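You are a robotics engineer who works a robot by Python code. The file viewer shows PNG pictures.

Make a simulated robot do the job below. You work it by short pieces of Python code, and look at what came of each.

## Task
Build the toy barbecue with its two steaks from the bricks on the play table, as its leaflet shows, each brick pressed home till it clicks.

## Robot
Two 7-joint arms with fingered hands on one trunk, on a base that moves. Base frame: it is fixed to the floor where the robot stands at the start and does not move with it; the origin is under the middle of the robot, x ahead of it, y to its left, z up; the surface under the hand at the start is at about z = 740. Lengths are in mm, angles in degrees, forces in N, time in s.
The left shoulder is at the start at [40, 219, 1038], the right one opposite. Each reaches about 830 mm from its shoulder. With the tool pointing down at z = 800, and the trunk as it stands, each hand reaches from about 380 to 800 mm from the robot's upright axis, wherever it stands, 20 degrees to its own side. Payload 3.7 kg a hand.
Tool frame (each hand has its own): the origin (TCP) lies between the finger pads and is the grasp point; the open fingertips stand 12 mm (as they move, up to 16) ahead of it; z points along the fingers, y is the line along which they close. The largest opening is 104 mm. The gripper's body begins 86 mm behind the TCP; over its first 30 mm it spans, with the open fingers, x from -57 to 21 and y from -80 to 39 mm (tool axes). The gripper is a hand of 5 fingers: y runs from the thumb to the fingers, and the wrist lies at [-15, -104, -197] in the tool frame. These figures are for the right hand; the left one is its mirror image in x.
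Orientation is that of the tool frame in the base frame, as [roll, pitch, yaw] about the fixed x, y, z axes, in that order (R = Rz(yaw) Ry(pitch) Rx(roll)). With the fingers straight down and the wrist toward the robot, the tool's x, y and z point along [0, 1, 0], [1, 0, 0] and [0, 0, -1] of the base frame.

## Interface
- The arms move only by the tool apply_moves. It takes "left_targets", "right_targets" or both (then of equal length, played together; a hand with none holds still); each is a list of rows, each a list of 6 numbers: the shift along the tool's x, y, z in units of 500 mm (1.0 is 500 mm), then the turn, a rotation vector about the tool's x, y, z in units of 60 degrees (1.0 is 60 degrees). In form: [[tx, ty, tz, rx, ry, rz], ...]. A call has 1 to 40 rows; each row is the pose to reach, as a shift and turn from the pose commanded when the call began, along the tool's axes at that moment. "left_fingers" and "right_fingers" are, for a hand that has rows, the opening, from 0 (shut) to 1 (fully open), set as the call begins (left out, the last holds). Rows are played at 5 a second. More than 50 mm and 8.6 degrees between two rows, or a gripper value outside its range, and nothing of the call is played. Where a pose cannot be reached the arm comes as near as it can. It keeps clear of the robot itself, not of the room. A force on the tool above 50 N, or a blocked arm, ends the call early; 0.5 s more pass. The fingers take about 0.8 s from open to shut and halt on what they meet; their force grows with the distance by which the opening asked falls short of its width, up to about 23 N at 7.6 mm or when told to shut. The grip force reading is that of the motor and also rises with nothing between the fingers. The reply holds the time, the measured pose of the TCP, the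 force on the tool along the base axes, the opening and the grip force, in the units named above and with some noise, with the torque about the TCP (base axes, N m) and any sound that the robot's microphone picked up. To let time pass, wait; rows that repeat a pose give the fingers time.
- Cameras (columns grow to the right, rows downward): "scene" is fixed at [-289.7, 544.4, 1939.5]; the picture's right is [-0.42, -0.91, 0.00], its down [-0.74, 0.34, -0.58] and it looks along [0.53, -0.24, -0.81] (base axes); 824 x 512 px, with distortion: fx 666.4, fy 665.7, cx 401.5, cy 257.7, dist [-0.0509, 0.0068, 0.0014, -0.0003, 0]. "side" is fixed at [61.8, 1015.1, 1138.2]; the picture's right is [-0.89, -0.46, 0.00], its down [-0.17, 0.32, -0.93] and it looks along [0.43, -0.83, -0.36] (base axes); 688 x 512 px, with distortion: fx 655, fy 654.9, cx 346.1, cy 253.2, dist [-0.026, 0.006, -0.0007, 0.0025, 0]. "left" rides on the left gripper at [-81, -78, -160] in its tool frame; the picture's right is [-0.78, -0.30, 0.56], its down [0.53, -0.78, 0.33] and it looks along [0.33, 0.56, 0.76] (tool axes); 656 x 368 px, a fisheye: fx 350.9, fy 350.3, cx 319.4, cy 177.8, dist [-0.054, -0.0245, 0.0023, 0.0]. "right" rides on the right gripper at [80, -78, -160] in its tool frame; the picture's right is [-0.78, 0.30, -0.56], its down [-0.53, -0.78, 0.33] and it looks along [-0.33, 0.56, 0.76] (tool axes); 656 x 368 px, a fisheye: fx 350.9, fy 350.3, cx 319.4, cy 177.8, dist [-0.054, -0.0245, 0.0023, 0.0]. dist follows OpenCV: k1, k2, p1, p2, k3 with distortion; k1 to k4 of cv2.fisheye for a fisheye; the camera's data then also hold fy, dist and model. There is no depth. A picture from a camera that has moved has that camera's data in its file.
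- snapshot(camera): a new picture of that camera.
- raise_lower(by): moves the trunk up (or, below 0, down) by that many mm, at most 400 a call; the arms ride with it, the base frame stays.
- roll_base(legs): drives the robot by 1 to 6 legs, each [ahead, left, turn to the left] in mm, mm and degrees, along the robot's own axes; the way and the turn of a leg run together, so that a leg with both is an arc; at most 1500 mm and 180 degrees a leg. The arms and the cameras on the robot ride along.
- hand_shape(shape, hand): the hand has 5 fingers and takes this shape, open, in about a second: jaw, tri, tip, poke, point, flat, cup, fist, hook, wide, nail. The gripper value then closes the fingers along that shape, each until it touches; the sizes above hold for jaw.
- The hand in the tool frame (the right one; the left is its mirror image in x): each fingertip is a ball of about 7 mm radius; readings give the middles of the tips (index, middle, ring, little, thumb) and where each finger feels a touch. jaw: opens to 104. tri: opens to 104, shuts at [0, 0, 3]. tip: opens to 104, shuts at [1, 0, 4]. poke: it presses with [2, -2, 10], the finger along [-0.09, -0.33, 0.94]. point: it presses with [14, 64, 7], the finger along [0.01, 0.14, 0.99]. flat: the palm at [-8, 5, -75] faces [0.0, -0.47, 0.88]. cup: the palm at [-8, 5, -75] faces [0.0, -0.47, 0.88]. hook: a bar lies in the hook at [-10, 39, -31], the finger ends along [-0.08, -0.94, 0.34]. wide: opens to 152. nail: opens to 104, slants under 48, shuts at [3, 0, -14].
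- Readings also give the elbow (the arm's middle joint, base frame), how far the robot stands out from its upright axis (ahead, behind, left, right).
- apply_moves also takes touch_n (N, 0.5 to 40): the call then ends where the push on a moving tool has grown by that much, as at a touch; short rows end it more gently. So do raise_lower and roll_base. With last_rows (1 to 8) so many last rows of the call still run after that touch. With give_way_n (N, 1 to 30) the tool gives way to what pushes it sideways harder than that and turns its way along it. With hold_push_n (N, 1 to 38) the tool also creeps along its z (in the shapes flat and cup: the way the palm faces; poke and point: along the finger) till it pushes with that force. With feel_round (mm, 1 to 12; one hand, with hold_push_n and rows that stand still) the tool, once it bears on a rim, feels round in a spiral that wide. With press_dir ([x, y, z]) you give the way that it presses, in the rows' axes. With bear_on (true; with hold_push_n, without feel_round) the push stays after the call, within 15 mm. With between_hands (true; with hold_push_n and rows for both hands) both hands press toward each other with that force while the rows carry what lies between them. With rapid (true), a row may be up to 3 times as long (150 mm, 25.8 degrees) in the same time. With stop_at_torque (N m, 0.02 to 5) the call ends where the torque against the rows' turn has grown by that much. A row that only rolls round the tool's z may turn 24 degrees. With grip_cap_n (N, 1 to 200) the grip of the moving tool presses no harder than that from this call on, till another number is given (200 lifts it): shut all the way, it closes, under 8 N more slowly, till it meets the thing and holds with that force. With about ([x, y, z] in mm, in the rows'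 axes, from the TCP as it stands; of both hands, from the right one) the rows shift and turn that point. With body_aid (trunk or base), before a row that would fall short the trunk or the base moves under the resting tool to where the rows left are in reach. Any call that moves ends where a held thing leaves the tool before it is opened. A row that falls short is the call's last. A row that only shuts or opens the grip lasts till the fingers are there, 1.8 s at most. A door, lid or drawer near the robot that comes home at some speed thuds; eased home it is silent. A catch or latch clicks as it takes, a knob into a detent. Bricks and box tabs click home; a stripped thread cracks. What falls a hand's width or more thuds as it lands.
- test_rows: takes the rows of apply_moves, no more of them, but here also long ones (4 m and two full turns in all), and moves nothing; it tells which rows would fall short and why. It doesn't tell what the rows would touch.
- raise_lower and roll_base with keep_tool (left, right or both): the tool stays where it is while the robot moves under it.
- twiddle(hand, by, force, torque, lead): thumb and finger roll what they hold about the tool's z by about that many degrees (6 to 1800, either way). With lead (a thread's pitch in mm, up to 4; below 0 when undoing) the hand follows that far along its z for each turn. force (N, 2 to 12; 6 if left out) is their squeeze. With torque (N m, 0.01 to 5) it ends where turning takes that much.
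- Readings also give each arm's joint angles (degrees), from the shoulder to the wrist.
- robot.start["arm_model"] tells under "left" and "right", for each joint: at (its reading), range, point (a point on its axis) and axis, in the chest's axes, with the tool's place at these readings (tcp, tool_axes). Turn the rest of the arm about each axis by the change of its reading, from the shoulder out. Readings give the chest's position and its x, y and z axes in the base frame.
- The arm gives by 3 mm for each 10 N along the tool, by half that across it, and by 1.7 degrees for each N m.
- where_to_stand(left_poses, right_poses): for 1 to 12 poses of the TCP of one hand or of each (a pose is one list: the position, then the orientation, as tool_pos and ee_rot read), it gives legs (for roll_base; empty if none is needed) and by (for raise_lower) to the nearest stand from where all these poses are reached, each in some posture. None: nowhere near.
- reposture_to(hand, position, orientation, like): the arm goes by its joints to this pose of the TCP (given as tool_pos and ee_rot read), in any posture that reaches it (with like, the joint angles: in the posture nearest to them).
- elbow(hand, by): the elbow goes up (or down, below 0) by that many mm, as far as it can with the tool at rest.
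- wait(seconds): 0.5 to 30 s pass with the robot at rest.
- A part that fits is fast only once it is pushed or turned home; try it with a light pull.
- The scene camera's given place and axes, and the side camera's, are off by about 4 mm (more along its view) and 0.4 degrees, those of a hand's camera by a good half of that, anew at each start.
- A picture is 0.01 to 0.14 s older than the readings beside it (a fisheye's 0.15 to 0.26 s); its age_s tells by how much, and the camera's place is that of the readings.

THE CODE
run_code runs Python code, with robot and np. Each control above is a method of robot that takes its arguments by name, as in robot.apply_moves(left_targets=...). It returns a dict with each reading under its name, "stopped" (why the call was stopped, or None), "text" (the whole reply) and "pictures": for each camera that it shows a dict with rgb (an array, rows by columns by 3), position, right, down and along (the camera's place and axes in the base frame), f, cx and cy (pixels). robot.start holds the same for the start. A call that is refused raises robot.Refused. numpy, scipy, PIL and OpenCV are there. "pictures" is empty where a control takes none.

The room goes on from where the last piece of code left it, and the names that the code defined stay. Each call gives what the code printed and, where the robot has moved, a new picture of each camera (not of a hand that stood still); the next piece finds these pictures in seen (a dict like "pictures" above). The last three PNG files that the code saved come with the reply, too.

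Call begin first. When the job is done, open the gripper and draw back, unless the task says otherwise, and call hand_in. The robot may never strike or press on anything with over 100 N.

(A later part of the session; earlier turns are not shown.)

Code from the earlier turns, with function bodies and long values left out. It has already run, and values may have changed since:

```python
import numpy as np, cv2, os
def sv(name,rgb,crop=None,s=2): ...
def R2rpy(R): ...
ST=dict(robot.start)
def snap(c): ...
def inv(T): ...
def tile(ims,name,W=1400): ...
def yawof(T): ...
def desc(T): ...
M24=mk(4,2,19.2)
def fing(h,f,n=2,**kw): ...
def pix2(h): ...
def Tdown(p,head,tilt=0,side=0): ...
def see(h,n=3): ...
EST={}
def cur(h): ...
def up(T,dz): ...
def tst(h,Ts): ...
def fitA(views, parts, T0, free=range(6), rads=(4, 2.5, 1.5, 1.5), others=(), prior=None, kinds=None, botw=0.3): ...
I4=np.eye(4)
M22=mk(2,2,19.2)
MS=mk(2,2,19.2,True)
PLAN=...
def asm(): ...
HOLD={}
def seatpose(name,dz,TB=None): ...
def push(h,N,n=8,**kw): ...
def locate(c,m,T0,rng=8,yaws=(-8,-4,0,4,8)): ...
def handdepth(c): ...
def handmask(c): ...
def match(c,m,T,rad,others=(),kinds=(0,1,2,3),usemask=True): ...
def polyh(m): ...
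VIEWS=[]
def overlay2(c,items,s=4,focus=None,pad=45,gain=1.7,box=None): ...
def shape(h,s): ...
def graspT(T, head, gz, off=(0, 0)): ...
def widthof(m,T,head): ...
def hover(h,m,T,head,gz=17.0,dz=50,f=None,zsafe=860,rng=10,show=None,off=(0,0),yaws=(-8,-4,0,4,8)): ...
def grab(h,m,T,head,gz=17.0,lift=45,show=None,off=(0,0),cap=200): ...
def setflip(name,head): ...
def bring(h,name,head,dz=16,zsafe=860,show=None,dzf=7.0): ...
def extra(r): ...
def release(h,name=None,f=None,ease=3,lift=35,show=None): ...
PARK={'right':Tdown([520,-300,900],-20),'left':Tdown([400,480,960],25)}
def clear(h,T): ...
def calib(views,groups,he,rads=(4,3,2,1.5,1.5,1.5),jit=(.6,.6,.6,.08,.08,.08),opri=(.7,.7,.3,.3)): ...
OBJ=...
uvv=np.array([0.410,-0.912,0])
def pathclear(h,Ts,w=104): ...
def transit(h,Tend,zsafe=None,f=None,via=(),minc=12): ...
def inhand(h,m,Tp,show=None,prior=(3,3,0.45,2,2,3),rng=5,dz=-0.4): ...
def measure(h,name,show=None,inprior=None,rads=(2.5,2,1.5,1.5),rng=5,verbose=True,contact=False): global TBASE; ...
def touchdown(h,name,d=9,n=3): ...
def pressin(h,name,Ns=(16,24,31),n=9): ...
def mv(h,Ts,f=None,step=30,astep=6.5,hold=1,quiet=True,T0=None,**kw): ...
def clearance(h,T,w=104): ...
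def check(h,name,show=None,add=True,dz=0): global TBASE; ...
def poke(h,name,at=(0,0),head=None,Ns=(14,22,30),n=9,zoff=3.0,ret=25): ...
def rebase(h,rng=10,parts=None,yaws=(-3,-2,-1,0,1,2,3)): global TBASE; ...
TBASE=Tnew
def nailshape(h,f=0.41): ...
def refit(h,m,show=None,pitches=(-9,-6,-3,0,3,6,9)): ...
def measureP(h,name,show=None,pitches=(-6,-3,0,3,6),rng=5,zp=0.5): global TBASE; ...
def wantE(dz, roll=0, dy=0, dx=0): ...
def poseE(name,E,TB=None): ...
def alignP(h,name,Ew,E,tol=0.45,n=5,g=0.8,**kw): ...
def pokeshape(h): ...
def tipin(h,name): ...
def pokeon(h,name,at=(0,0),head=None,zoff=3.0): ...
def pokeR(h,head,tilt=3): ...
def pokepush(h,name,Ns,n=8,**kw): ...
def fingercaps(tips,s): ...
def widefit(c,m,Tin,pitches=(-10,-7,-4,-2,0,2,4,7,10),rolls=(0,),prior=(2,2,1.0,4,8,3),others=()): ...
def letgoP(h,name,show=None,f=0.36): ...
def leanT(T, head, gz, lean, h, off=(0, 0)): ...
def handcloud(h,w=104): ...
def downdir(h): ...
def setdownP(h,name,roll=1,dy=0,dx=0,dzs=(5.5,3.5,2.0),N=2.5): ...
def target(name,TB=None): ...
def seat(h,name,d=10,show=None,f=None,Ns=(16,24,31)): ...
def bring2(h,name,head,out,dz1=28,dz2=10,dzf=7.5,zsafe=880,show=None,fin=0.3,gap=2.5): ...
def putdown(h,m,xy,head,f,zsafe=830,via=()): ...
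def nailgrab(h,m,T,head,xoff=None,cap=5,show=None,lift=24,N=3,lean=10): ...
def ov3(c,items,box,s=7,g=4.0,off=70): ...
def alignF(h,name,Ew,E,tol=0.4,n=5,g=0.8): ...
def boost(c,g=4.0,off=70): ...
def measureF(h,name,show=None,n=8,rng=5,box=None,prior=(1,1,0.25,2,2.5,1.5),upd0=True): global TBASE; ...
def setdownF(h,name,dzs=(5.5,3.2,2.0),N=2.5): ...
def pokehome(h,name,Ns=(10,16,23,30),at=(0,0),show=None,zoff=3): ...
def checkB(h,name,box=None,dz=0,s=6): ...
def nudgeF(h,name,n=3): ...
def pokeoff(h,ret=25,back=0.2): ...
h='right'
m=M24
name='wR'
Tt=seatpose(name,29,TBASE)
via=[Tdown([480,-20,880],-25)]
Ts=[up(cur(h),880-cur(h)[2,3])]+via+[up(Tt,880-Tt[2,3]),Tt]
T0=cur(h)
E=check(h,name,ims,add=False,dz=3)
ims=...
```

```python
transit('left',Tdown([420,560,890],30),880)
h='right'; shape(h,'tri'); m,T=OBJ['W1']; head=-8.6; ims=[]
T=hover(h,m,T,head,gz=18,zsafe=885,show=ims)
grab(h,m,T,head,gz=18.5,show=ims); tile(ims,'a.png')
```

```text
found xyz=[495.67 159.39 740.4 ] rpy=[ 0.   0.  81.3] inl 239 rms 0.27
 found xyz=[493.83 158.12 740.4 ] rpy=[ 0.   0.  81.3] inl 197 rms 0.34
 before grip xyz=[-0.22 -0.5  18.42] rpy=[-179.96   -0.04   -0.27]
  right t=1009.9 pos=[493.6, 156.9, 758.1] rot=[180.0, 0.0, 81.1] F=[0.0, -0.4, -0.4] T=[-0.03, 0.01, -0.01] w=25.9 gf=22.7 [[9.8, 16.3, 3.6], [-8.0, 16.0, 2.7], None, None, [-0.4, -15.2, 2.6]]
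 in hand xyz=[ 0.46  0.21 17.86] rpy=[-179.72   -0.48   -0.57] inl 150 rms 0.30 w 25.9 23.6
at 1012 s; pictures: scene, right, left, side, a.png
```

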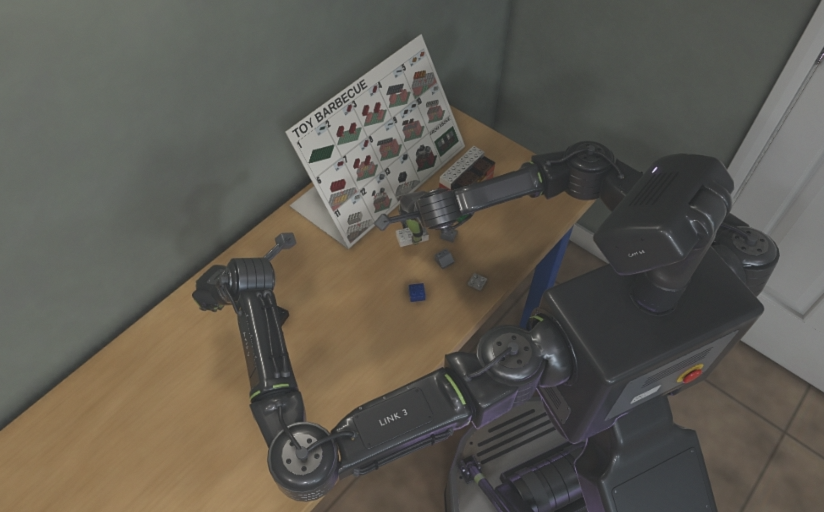

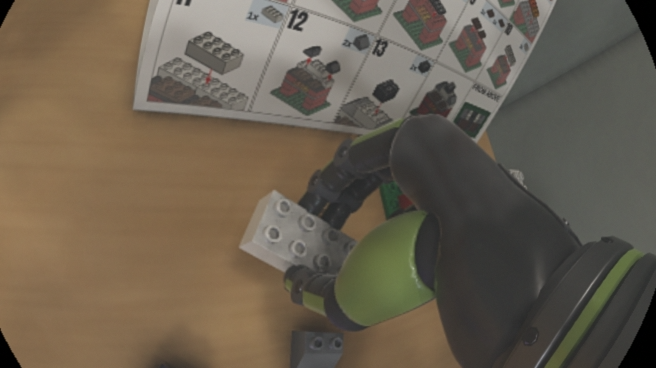

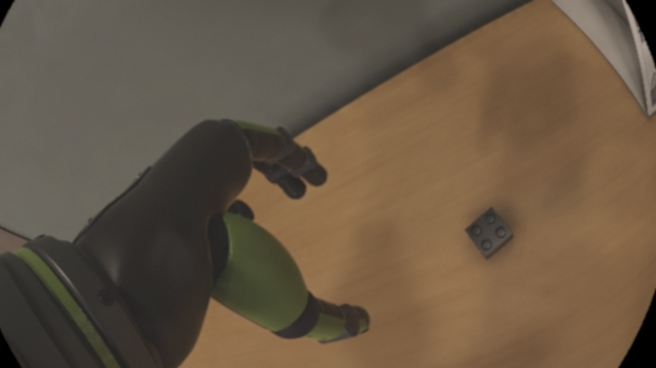

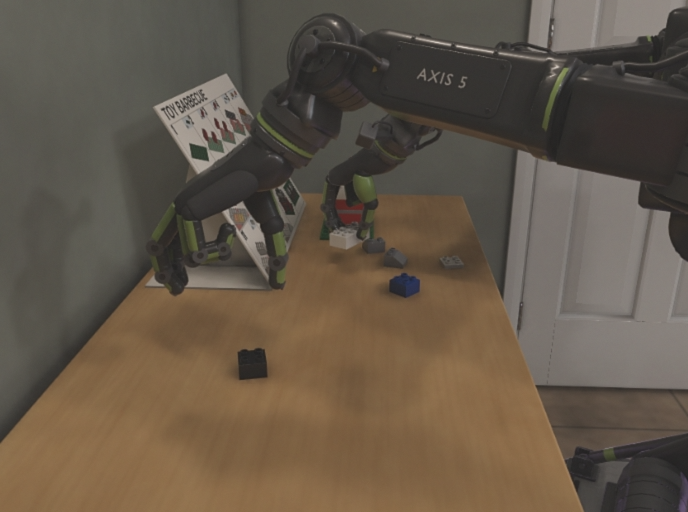

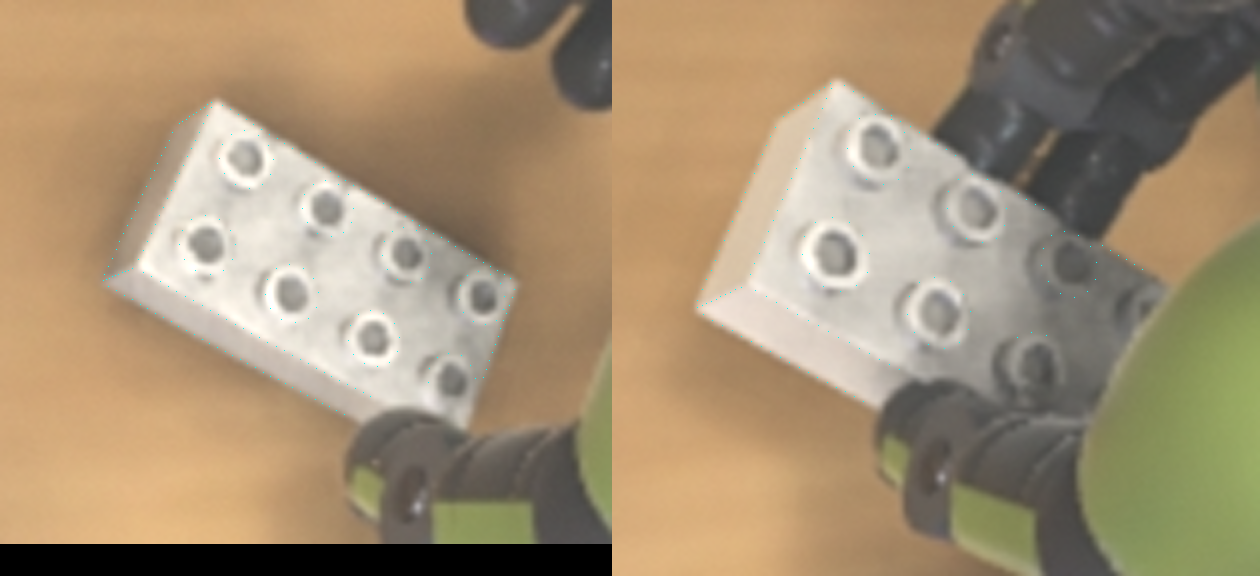

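```python
name='wT'; HOLD['bias']=(0,0); HOLD['TB']=None; ims=[]
E=bring(h,name,25,dz=18,zsafe=885,show=ims)
if np.hypot(*E[:2,3])<0.7: ok=seat(h,name,show=ims)
tile(ims,'a.png')
```

```text
part vs seat [-0.52  0.2  17.01] [ 0.11  0.3  -0.31] | in [ 0.5   0.22 17.86] inl 147 rms 0.34 | base [592.94 -27.29 740.51] -64.73 inl 970 rms 0.48
 part vs seat [-0.15  0.07  8.  ] [-0.16  0.07  0.23] | in [ 0.47  0.27 17.86] inl 154 rms 0.32 | base [593.04 -25.97 740.76] -64.73 inl 970 rms 0.48
right t=1017.8 pos=[607.6, -20.2, 851.0] rot=[179.5, -0.7, 114.9] F=[-0.8, -0.4, 1.6] T=[0.03, 0.04, 0.02] w=25.5 gf=23.2 | err 4.8 0.0 stopped in row 8 (right hand): the force on the tool changed by as much as was asked; []
 part vs seat [-0.43 -0.57  2.71] [-0.23  0.23  0.03] | in [ 0.47  0.34 18.08] inl 149 rms 0.32 | base [592.22 -26.88 740.02] -64.83 inl 938 rms 0.48
right t=1019.7 pos=[606.8, -20.6, 849.1] rot=[178.8, -0.7, 114.9] F=[-1.3, -1.5, 16.0] T=[-0.02, 0.05, -0.01] w=25.9 gf=23.0 [-1.19, -1.61, 12.63] | stop: None []
 part vs seat [-0.47 -0.69  1.97] [-0.71  0.21 -0.06] | in [ 0.25  0.21 17.19] inl 152 rms 0.28 | base [591.51 -27.3  740.67] -64.81 inl 929 rms 0.48
  >> heard: click
right t=1021.7 pos=[608.4, -21.4, 845.5] rot=[178.4, -0.8, 114.8] F=[-1.4, -2.6, 24.0] T=[0.0, 0.03, -0.05] w=27.1 gf=22.3 [-1.07, -2.45, 20.59] | stop: None []
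 part vs seat [-0.3  -0.09 -0.29] [ 0.15  0.36 -0.07] | in [ 0.06 -0.56 15.73] inl 146 rms 0.29 | base [592.67 -27.18 740.28] -64.82 inl 951 rms 0.46
CLICK
right t=1023.3 pos=[608.0, -21.0, 846.9] rot=[179.3, -0.7, 114.8] F=[0.3, 0.7, 3.4] T=[0.02, -0.06, -0.01] w=26.3 gf=22.6 [0.23, -0.14, 8.11] | stop: None []
 CHECK wT [0.21 0.08 0.29] [ 0.24 -0.53 -0.16] inl 219 rms 0.28 | base [591.89 -27.41 741.32] -64.85 inl 903 rms 0.52
at 1026 s; pictures: scene, right, side, a.png
```

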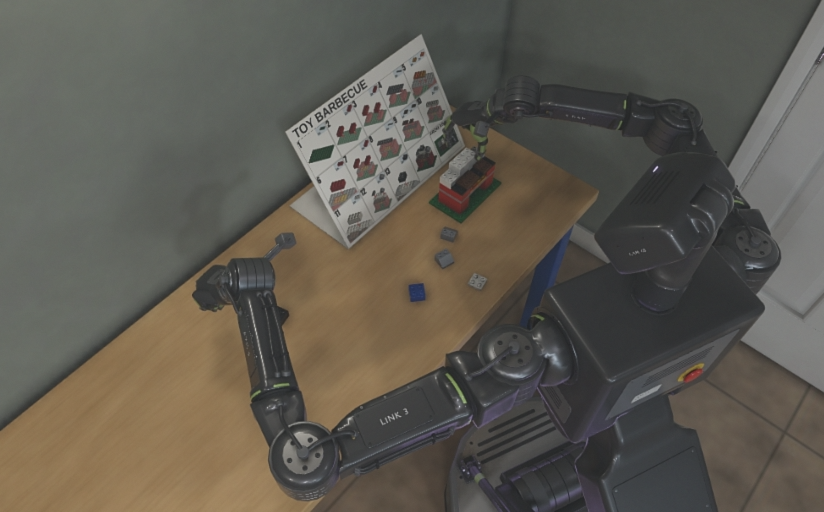

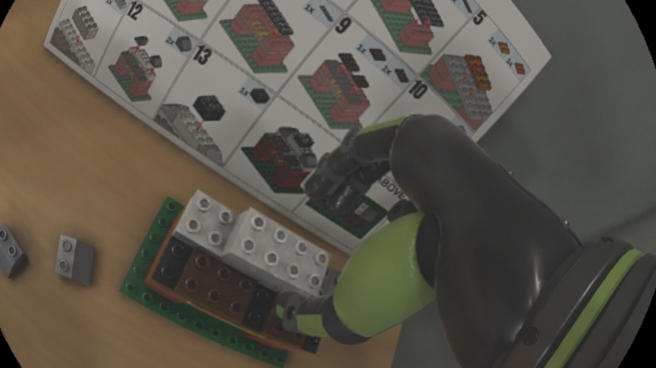

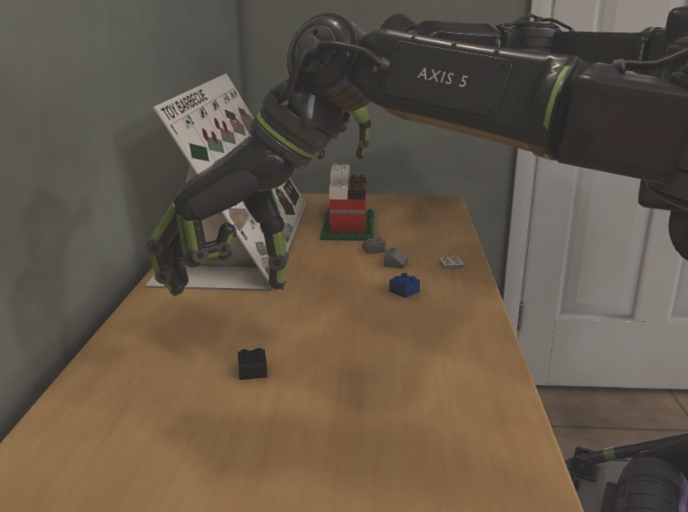

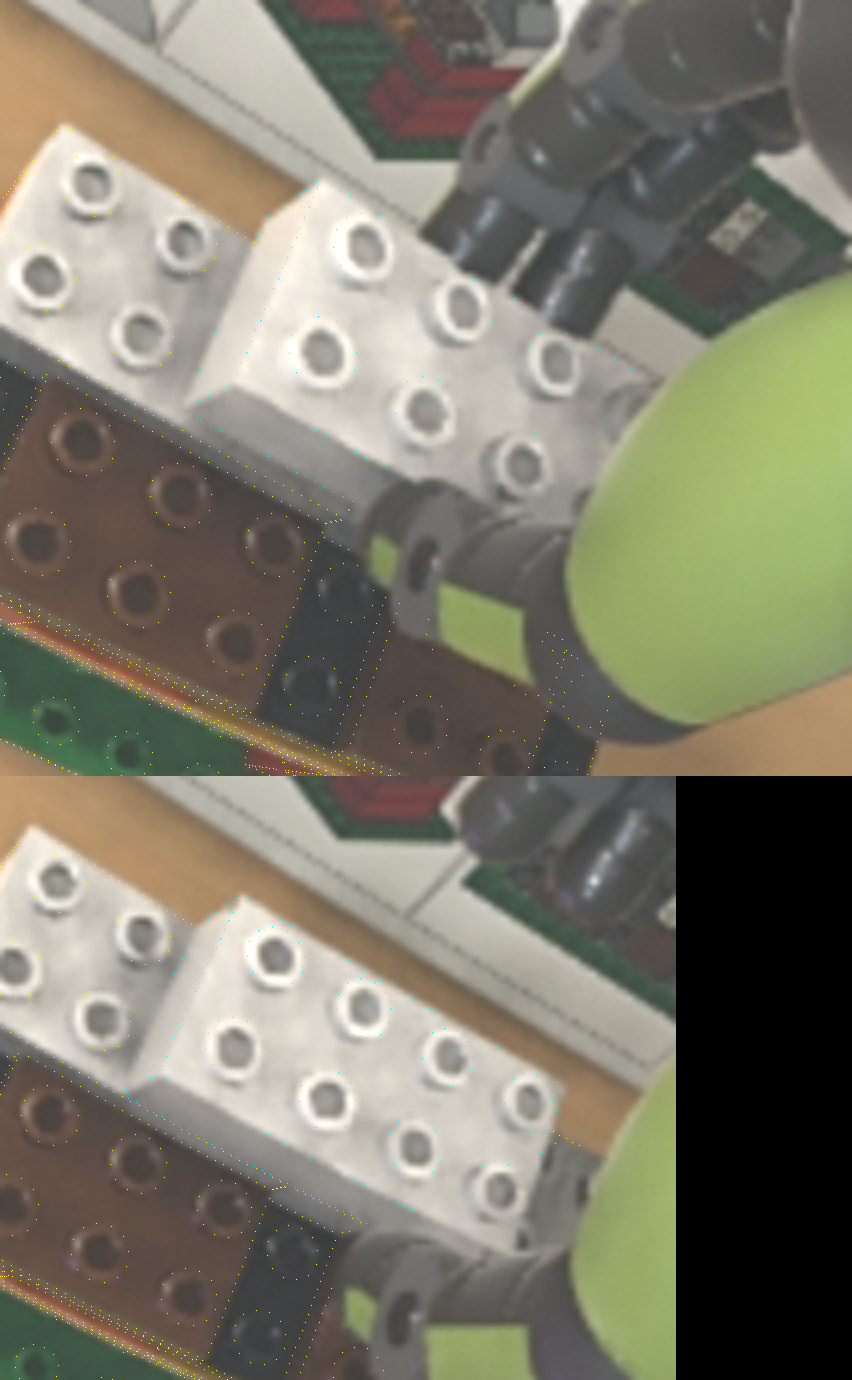

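```python
transit('right',PARK['right'],900)
T2=OBJ['S2'][1]; G2=graspT(T2,98.3,14,(-3.5,0))
print(tst('right',[Tdown([470,-100,900],30),up(G2,100),G2]))
h='left'; m,T=OBJ['S1']; head=43.3; ims=[]
G=graspT(T,head,14,(3.5,0)); print((inv(T)@G)[:3,3])
T=hover(h,m,T,head,gz=14,zsafe=880,show=ims,off=(3.5,0),f=0.5,dz=45); tile(ims,'a.png')
```

```text
right hand would fall short: row 9, 10, 11, 12, 13 (row 9: joint 7 at its end (1 is at the shoulder); short by 27.0 mm and 9.0 degrees; another posture of the arm reaches the last pose; with body_aid the robot looks for a place from which the rows are in reach)
[-3.5  0.  14. ]
Traceback (most recent call last):
  File "code24", line 29, in locate
    T=coarse(c,[(m,I4)],T0,rng,1.0 if rng<=10 else 1.5,yaws)
  File "code24", line 13, in coarse
    Tw=T0@Tp; Ps,Ts,K=samples(m,app(inv(Tw),c['position']),2.0,8); v=(K!=2); W=app(Tw,Ps)
                      ~~~~~~~^^^^^^^^^^^^^^^^^^^^^^^^^^^^^^^^^^^^
  File "code10", line 46, in samples
    for sx,sy in studs_of(m):
                 ~~~~~~~~^^^
  File "code10", line 8, in studs_of
    p=G['pitch']; s=[((i-(m['nx']-1)/2)*p,(j-(m['ny']-1)/2)*p) for i in range(m['nx']) for j in range(m['ny'])]
      ~^^^^^^^^^
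IndexError: only integers, slices (`:`), ellipsis (`...`), numpy.newaxis (`None`) and integer or boolean arrays are valid indices
at 1034 s; pictures: scene, right, left, side
```

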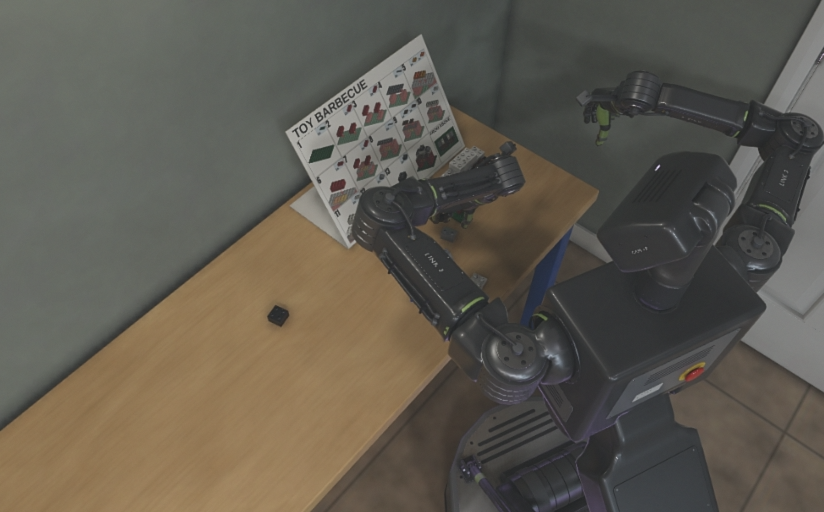

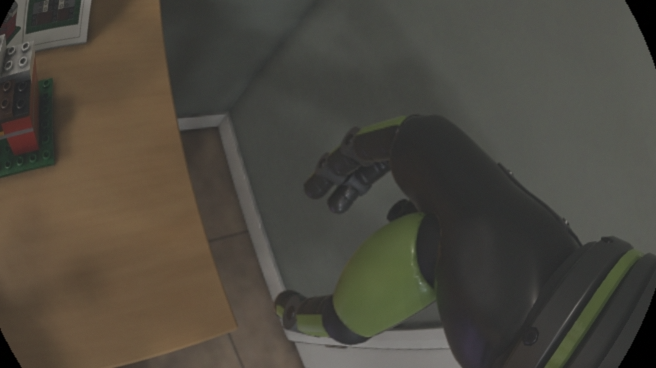

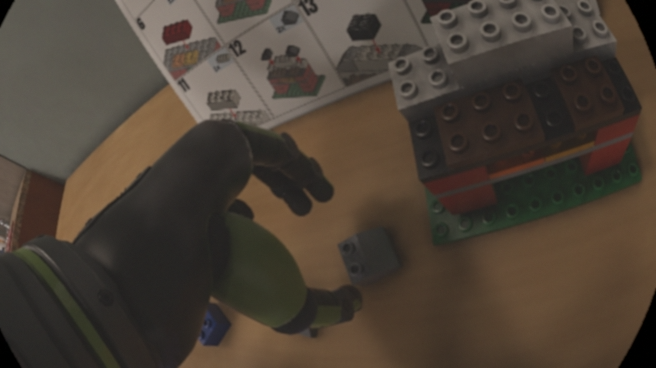

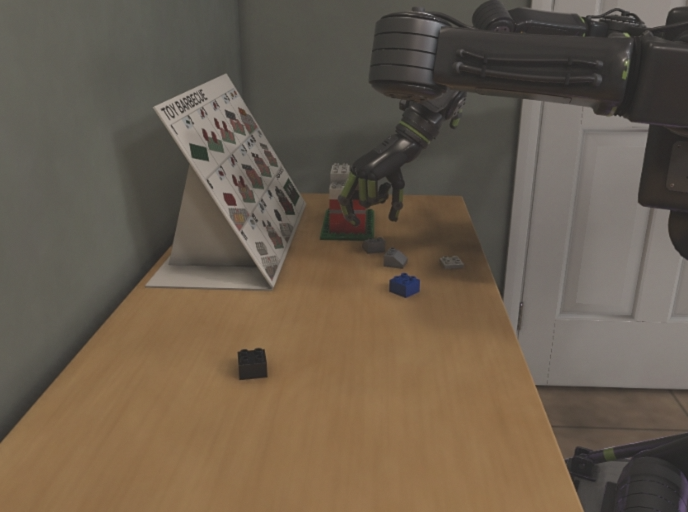

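```python
import linecache,re
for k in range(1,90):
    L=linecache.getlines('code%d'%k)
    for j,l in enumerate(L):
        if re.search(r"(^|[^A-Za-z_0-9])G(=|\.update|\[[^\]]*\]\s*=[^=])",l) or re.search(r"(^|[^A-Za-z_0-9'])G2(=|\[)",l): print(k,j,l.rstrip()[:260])
keys=set()
for k in range(1,90):
    for l in linecache.getlines('code%d'%k): keys|=set(re.findall(r"[^A-Za-z_]G\['(\w+)'\]",l))
print(keys)
```

```text
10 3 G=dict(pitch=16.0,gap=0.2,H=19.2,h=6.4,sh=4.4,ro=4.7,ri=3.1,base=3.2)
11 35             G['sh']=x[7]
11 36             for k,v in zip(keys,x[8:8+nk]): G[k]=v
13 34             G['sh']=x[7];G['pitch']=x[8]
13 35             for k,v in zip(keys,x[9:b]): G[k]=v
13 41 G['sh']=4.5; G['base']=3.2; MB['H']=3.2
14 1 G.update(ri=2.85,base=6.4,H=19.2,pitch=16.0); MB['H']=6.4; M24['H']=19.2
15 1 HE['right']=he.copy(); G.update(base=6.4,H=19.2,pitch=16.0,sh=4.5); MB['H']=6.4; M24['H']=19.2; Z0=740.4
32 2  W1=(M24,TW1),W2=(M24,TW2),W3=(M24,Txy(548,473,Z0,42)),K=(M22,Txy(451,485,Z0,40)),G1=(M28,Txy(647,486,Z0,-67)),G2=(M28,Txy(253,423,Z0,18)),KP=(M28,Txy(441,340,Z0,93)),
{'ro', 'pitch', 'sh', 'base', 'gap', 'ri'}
at 1034 s; pictures: none, as the robot has not moved
```

```python
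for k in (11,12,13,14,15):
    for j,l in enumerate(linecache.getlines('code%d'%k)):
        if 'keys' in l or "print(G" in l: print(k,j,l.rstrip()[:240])
G=dict(pitch=16.0,gap=0.2,H=19.2,h=6.4,sh=4.5,ro=4.7,ri=2.85,base=6.4)
c=see(h,6)
nm,cv,Thv,TBv=VIEWS[-3]
for ro in (4.5,4.7,4.9):
    for ri in (2.7,2.85,3.0):
        G.update(ro=ro,ri=ri); Tq,i=fitA([cv],[(M24,I4)],Thv,rads=(2,1.5,1.5),prior=(.6,.6,.3,.7,.7,.7),botw=1); print(ro,ri,'%.0f %.3f'%(i['inl'],i['rms']),np.round(i['x'][:3],2))
G.update(ro=4.7,ri=2.85)
```

```text
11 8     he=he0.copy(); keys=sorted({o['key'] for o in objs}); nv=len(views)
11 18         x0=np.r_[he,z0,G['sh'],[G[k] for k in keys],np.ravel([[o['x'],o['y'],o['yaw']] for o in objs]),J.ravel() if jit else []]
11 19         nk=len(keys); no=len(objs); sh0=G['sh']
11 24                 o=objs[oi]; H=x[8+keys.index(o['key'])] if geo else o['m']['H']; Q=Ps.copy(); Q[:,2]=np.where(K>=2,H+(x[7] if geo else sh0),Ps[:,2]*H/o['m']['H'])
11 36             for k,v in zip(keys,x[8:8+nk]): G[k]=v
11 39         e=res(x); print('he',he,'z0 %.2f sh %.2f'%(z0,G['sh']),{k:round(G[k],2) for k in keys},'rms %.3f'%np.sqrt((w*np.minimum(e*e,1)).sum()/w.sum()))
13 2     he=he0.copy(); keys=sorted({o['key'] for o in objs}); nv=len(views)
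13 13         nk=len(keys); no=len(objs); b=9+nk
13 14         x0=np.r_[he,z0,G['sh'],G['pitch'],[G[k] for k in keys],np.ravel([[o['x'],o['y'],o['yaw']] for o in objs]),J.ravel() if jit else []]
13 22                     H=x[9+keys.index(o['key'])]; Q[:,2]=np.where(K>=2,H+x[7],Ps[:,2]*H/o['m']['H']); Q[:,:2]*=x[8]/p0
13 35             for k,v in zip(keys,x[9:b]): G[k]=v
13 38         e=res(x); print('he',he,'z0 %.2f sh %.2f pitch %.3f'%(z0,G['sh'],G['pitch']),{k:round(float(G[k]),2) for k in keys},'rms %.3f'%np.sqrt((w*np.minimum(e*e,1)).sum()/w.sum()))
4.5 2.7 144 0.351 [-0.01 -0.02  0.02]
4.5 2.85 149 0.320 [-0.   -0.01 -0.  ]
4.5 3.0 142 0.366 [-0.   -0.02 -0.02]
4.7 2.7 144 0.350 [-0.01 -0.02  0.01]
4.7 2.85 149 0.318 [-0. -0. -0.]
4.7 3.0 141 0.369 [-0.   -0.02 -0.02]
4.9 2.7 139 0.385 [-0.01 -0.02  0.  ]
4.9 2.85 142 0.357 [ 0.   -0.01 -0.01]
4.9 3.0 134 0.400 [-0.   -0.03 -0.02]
at 1034 s; pictures: none, as the robot has not moved
```

```python
T,i=locate(c,m,T,10,(-8,-4,0,4,8)); print(desc(T),i['inl'],i['rms']); tile([overlay2(c,[(m,T)],5,pad=25)],'a.png')
p2=[438.4,109.2,800]
for hd in (-82,-110,-125,-140,-155):
    print('left',hd,tst('left',[Tdown([470,100,880],0),Tdown([440,109,860],-60),Tdown([440,109,800],hd),Tdown([440,109,755],hd)])[:110])
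for hd in (60,70,80,90):
    print('right',hd,tst('right',[Tdown([470,-100,900],30),Tdown([440,109,860],hd),Tdown([440,109,755],hd)])[:110])
for hd in (-82,-100,-115):
    print('right',hd,tst('right',[Tdown([470,-100,900],-30),Tdown([440,109,860],hd),Tdown([440,109,755],hd)])[:110])
```

```text
xyz=[497.77  65.81 740.4 ] rpy=[  0.   0. -46.] 48.25078081786633 0.3901907594360965
left -82 every row is in reach
left -110 every row is in reach
left -125 every row is in reach
left -140 left hand would fall short: row 16, 17 (row 16: joint 3, 7 at its end (1 is at the shoulder); short by 3.0 mm 
left -155 left hand would fall short: row 16, 17, 18 (row 16: joint 3, 7 at its end (1 is at the shoulder); short by 4.0
right 60 right hand would fall short: row 7, 8, 9, 10, 11 (row 7: the arm would meet the other arm; short by 31.0 mm an
right 70 right hand would fall short: row 7, 8, 9, 10, 11 (row 7: the arm would meet the other arm; short by 31.0 mm an
right 80 right hand would fall short: row 7, 8, 9, 10, 11, 12 (row 7: the arm would meet the other arm; short by 11.0 m
right 90 right hand would fall short: row 8, 9, 10, 11, 12, 13 (row 8: the arm would meet the other arm; short by 34.0 
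right -82 right hand would fall short: row 5, 6, 7, 8, 9, 10, 11 (row 5: the arm would meet the other arm; short by 19.0
right -100 right hand would fall short: row 5, 6, 7, 8, 9, 10, 11, 12 (row 5: the arm would meet the other arm; short by 
right -115 right hand would fall short: row 5, 6, 7, 8, 9, 10, 11, 12, 13, 14 (row 5: the arm would meet the other arm; s
at 1034 s; pictures: scene, side, a.png
```

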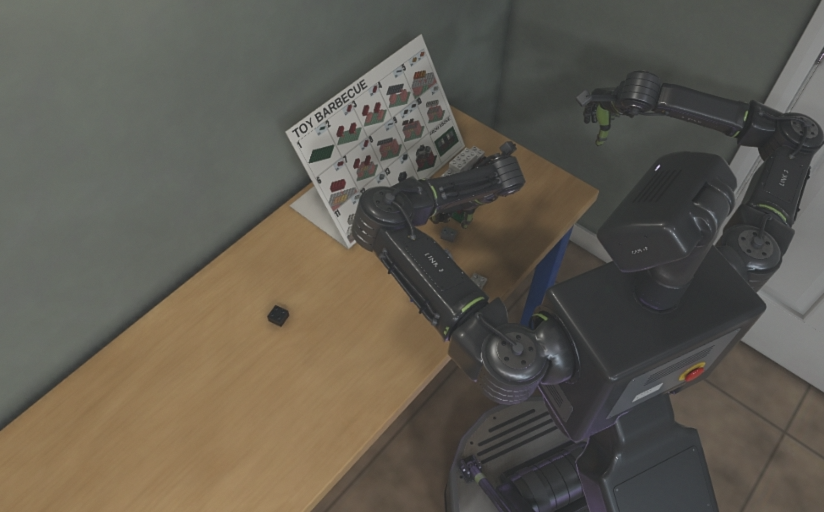

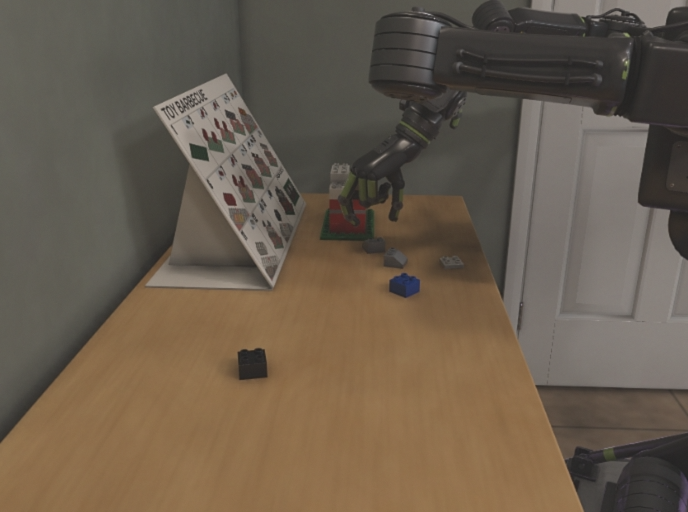

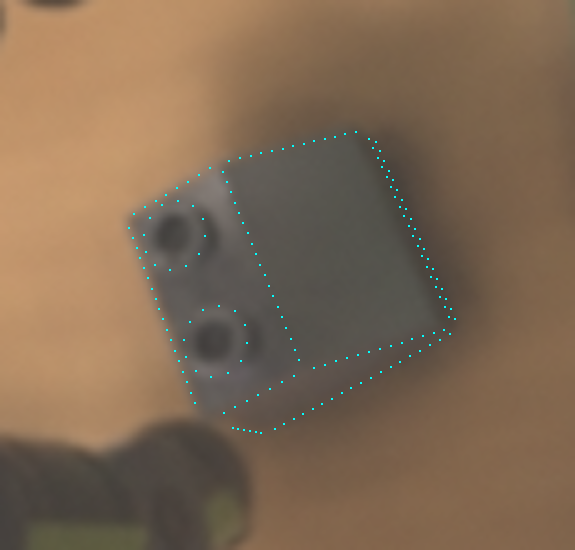

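```python
if '_fitA' not in globals(): _fitA=fitA
def fitA(views,parts,T0,*a,**k):
    if len(parts)==1 and (parts[0][0] is MS or parts[0][0] is M22):
        vs=[]
        for c in views:
            if 'boosted' not in c: c['boosted']=boost(c,2.8,40)
            vs.append(c['boosted'])
        views=vs
    return _fitA(views,parts,T0,*a,**k)
c=see(h,6); T,i=locate(c,m,T,3,(-2,0,2)); print(desc(T),i['inl'],i['rms'])
ims=[]; grab(h,m,T,44,gz=14.5,show=ims,off=(3.5,0)); tile(ims,'a.png'); print(ST['left_touch'],ST['left_fingertips'])
```

```text
xyz=[497.84  65.89 740.4 ] rpy=[  0.     0.   -45.56] 64.06427905857564 0.4731535440043537
 found xyz=[496.4   64.78 740.4 ] rpy=[  0.     0.   -45.99] inl 66 rms 0.45
 before grip xyz=[-2.4   0.41 15.19] rpy=[-179.99   -0.12  178.55]
  left t=1038.7 pos=[495.8, 67.2, 755.8] rot=[180.0, 0.1, 134.4] F=[0.5, 0.3, 0.4] T=[0.0, -0.03, 0.01] w=23.9 gf=23.1 [[-8.5, 15.5, 3.8], [8.8, 14.5, 3.4], None, None, [0.4, -15.7, 3.1]]
 in hand xyz=[-2.74 -0.47 14.83] rpy=[179.86  -0.02 179.77] inl 45 rms 0.48 w 23.9 22.7
[[-8.0, 14.8, 4.7], [8.4, 15.2, 4.0], None, None, [-0.3, -15.8, 2.0]] [[-7.7, 19.3, 4.5], [8.8, 20.4, 3.9], [25.1, -4.5, -64.6], [36.7, -5.7, -70.2], [-0.5, -21.1, 3.1]]
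at 1040 s; pictures: scene, left, side, a.png
```

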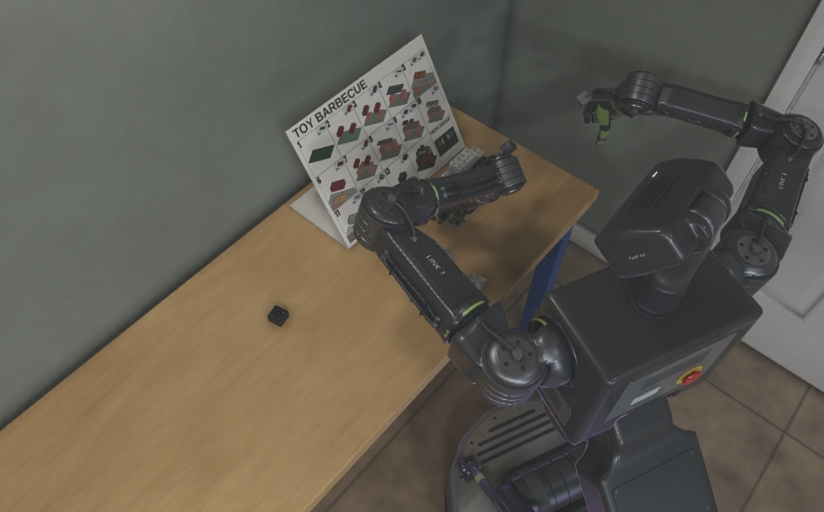

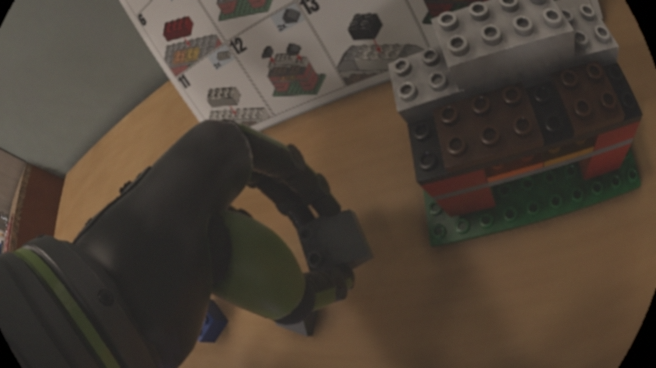

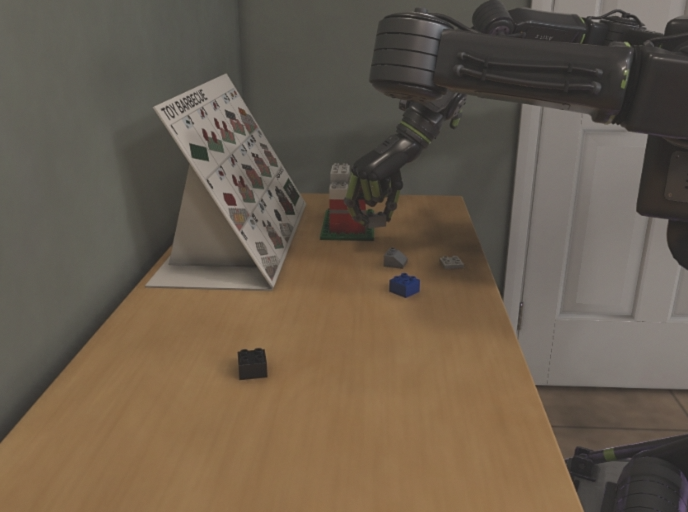

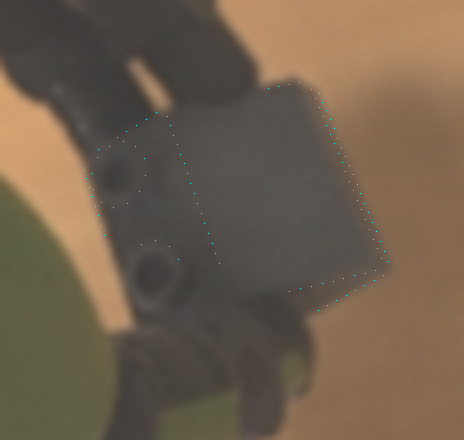

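```python
c=see(h,12); Th,i=fitA([c],[(m,I4)],c['Tt']@HOLD['Tin'],rads=(2,1.5,1.5),prior=(3,3,0.45,2,2,3),botw=1); print(desc(inv(c['Tt'])@Th),i['inl'],i['rms'])
box=(285,195,390,290)
tile([ov3(c,[(m,Th)],box,s=9,g=3.2,off=60)],'a.png')
```

```text
xyz=[-2.7  -0.48 14.89] rpy=[179.75   0.1  179.83] 45.05959034562112 0.4524607824671697
at 1040 s; pictures: a.png
```

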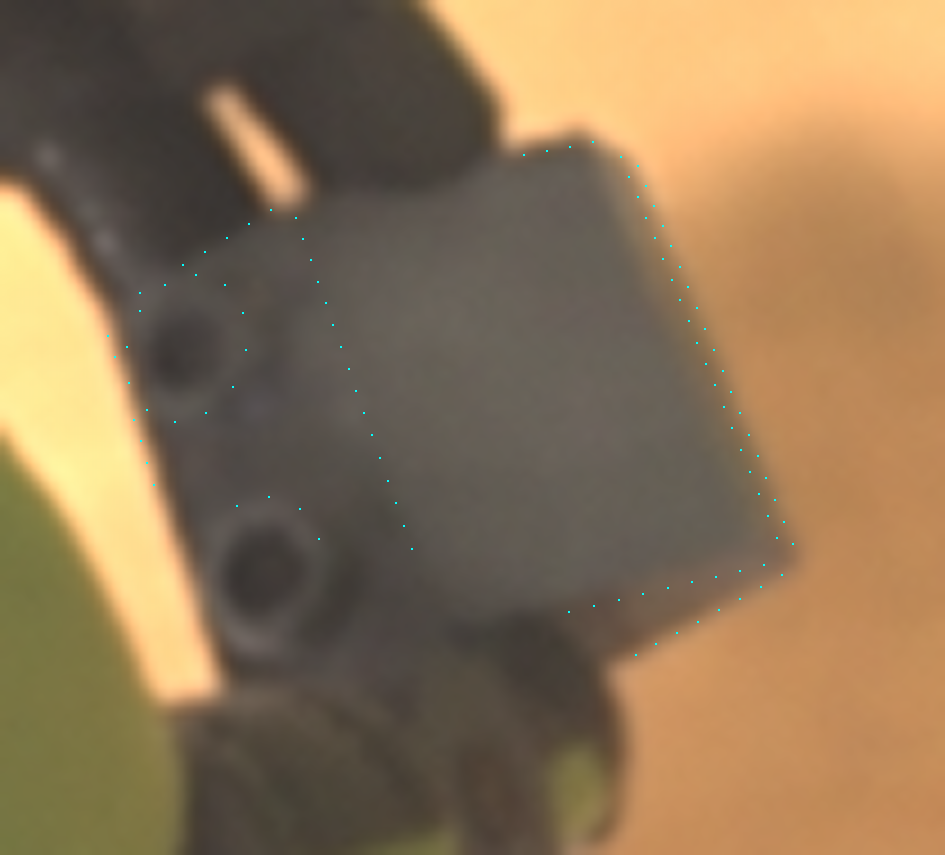

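```python
for lip in (3.2,4,4.8,5.5,6.4,7.2):
    MS['lip']=lip
    Th,i=fitA([c],[(MS,I4)],c['Tt']@HOLD['Tin'],rads=(3,2,1.5,1.5),prior=(3,3,0.45,2,2,3),botw=1); print(lip,desc(inv(c['Tt'])@Th),'%.0f %.3f'%(i['inl'],i['rms']))
```

```text
3.2 xyz=[-2.69 -0.48 14.88] rpy=[179.76   0.06 179.81] 45 0.442
4 xyz=[-2.66 -0.45 14.86] rpy=[179.86   0.03 179.65] 45 0.421
4.8 xyz=[-2.66 -0.45 14.87] rpy=[179.78   0.05 179.54] 47 0.431
5.5 xyz=[-2.62 -0.52 14.88] rpy=[179.52  -0.05 179.36] 46 0.458
6.4 xyz=[-2.58 -0.63 14.9 ] rpy=[179.18  -0.13 179.24] 50 0.394
7.2 xyz=[-2.6  -0.6  14.91] rpy=[179.31  -0.21 179.42] 52 0.415
at 1040 s; pictures: none, as the robot has not moved
```

```python
MS['lip']=6.4; assert PLAN['sR'][0] is MS
Th,i=fitA([c],[(MS,I4)],c['Tt']@HOLD['Tin'],rads=(3,2,1.5,1.5),prior=(3,3,0.45,1,1,3),botw=1); HOLD['Tin']=inv(c['Tt'])@Th; HOLD['Tin0']=HOLD['Tin'].copy()
name='sR'; HOLD['TB']=None; ims=[]
E=bring2(h,name,25,out=(1,0),dz1=30,dz2=13,zsafe=895,fin=0.3)
c=HOLD['c']; tile([ov3(c,[(m,HOLD['Th'])]+[(a,HOLD['TB']@b) for a,b in asm()],(250,170,430,330),s=6,g=2.6,off=40)],'a.png'); print(ST['left_touch'])
s_=snap('side'); sv('c.png',np.clip(s_['rgb']*1.6,0,255),crop=(305,120,400,250),s=7)
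```

```text
part vs seat [-0.09 -2.6  29.54] [-0.12  0.21 -0.62] | in [-2.51 -0.7  14.94] inl 46 rms 0.45 | base [591.76 -26.84 740.21] -64.80 inl 613 rms 0.56
 part vs seat [ 0.56  0.17 26.8 ] [ 0.19 -0.15  0.13] | in [-2.43 -0.64 14.93] inl 53 rms 0.41 | base [591.66 -26.44 740.13] -64.78 inl 583 rms 0.58
 part vs seat [-0.39  0.47 12.37] [-0.21  0.33  0.17] | in [-2.5  -0.61 14.93] inl 51 rms 0.43 | base [591.34 -25.09 740.51] -64.73 inl 580 rms 0.56
 part vs seat [ 0.46 -0.02  8.73] [-0.24 -0.25 -0.36] | in [-2.29 -0.62 14.94] inl 53 rms 0.36 | base [593.05 -25.9  740.89] -64.76 inl 559 rms 0.55
 part vs seat [ 0.37 -0.35  7.85] [0.12 0.06 0.11] | in [-2.48 -0.64 14.94] inl 56 rms 0.37 | base [592.15 -25.69 740.04] -64.81 inl 588 rms 0.55
 part vs seat [0.33 0.29 7.64] [0.04 0.06 0.25] | in [-2.51 -0.64 14.94] inl 53 rms 0.37 | base [592.08 -25.5  740.68] -64.72 inl 563 rms 0.55
[[-7.5, 15.8, 4.0], [8.6, 14.8, 2.8], None, None, [0.2, -17.3, 2.9]]
at 1048 s; pictures: scene, left, side, a.png, c.png
```

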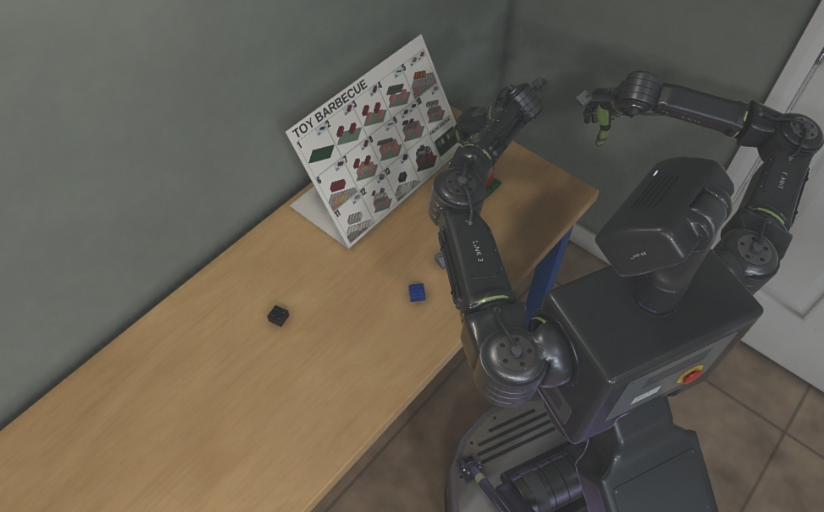

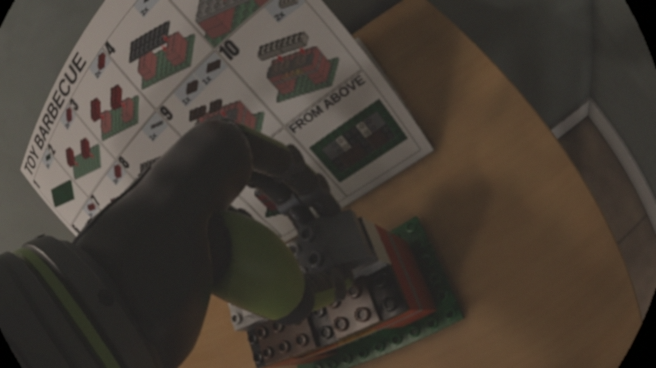

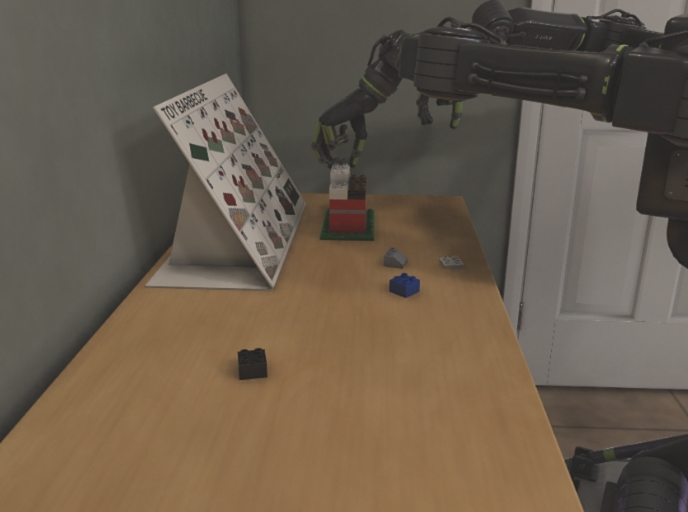

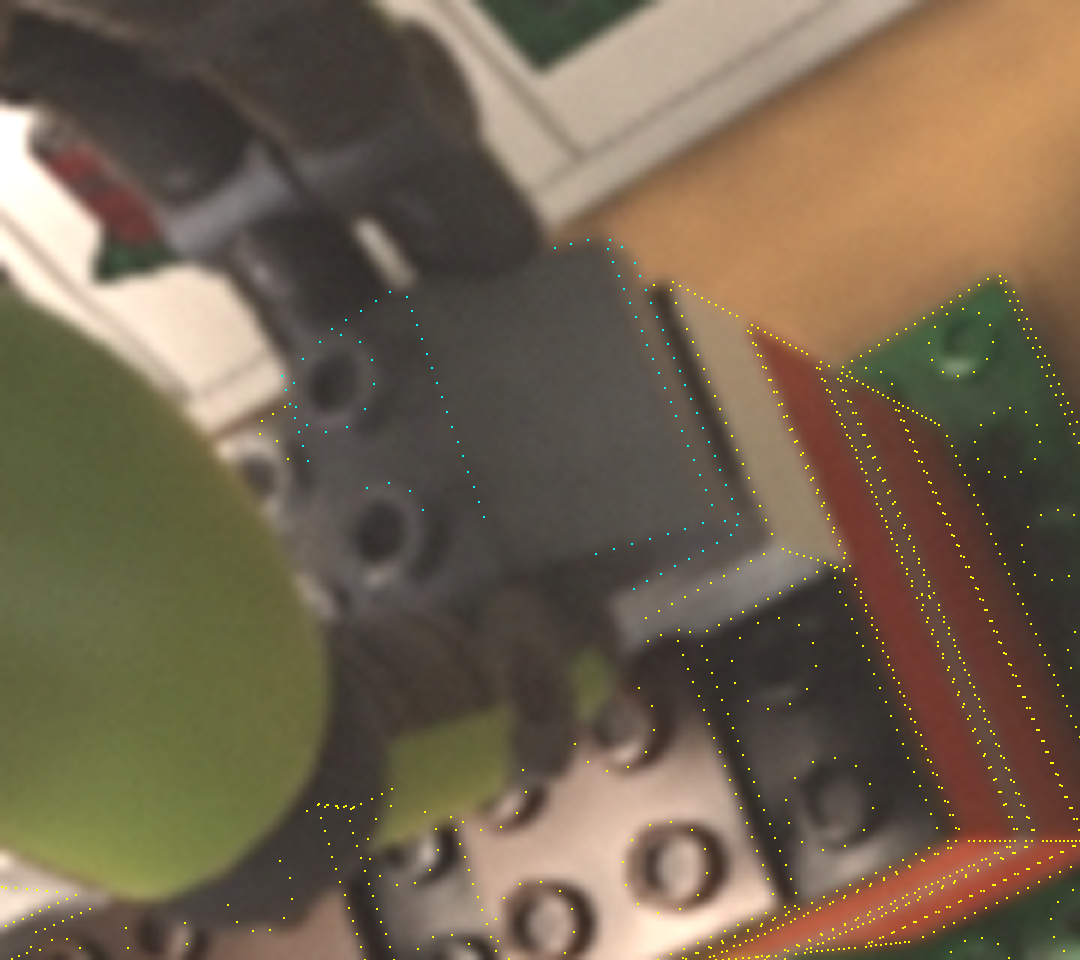

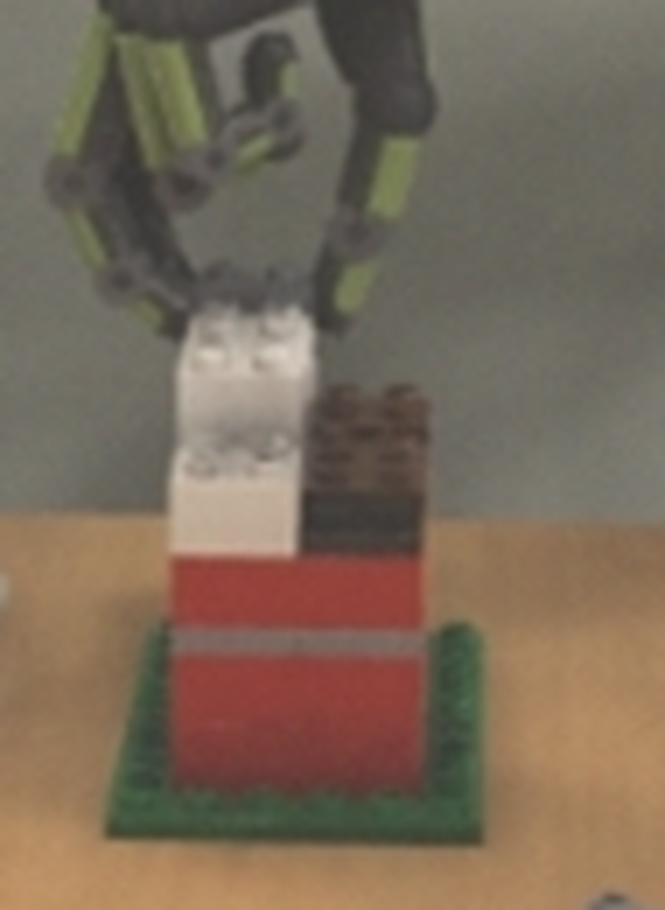

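```python
HOLD['bias']=(0,0); ims=[]; ok=seat(h,name,show=ims,Ns=(11,17,24),f=0.48)
if not ims: measure(h,name,show=ims,contact=True)
tile(ims,'a.png')
```

```text
left t=1050.3 pos=[627.4, -61.4, 847.5] rot=[179.4, 0.0, 115.0] F=[0.2, 1.4, 1.0] T=[-0.01, 0.01, -0.03] w=23.5 gf=23.0 | err 4.9 0.1 stopped in row 7 (left hand): the force on the tool changed by as much as was asked;  []
 part vs seat [-0.73  0.51  2.31] [0.35 0.76 0.12] | in [-1.96 -0.4  15.73] inl 42 rms 0.40 | base [592.63 -27.05 740.47] -64.90 inl 561 rms 0.55
left t=1052.2 pos=[626.8, -60.1, 845.9] rot=[179.1, 0.2, 115.3] F=[-0.3, 1.2, 10.9] T=[-0.03, -0.03, 0.01] w=23.6 gf=23.1 [0.02, 0.75, 8.96] | stop: None []
 part vs seat [-1.05  0.99  0.92] [1.58 0.   0.25] | in [-1.76  0.07 15.59] inl 40 rms 0.34 | base [592.46 -26.19 740.21] -64.78 inl 548 rms 0.54
  >> heard: click
left t=1054.3 pos=[627.2, -61.6, 843.1] rot=[179.0, 0.3, 115.0] F=[-0.3, -0.9, 16.4] T=[-0.06, -0.03, 0.02] w=26.4 gf=23.1 [0.28, 0.75, 14.51] | stop: None []
 part vs seat [-0.38  0.8  -1.61] [ 0.43 -0.78 -0.  ] | in [-2.02  0.   14.84] inl 52 rms 0.35 | base [592.96 -26.82 740.18] -64.84 inl 547 rms 0.52
CLICK
left t=1055.9 pos=[626.9, -61.8, 843.7] rot=[179.3, 0.0, 115.1] F=[2.1, -1.1, 4.3] T=[-0.01, -0.05, -0.04] w=25.4 gf=23.0 [1.04, -0.31, 5.87] | stop: None []
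 CHECK sR [-0.19  0.34 -0.61] [ 0.08 -0.26  0.64] inl 82 rms 0.44 | base [593.22 -27.36 740.29] -64.88 inl 537 rms 0.59
at 1059 s; pictures: scene, left, side, a.png
```

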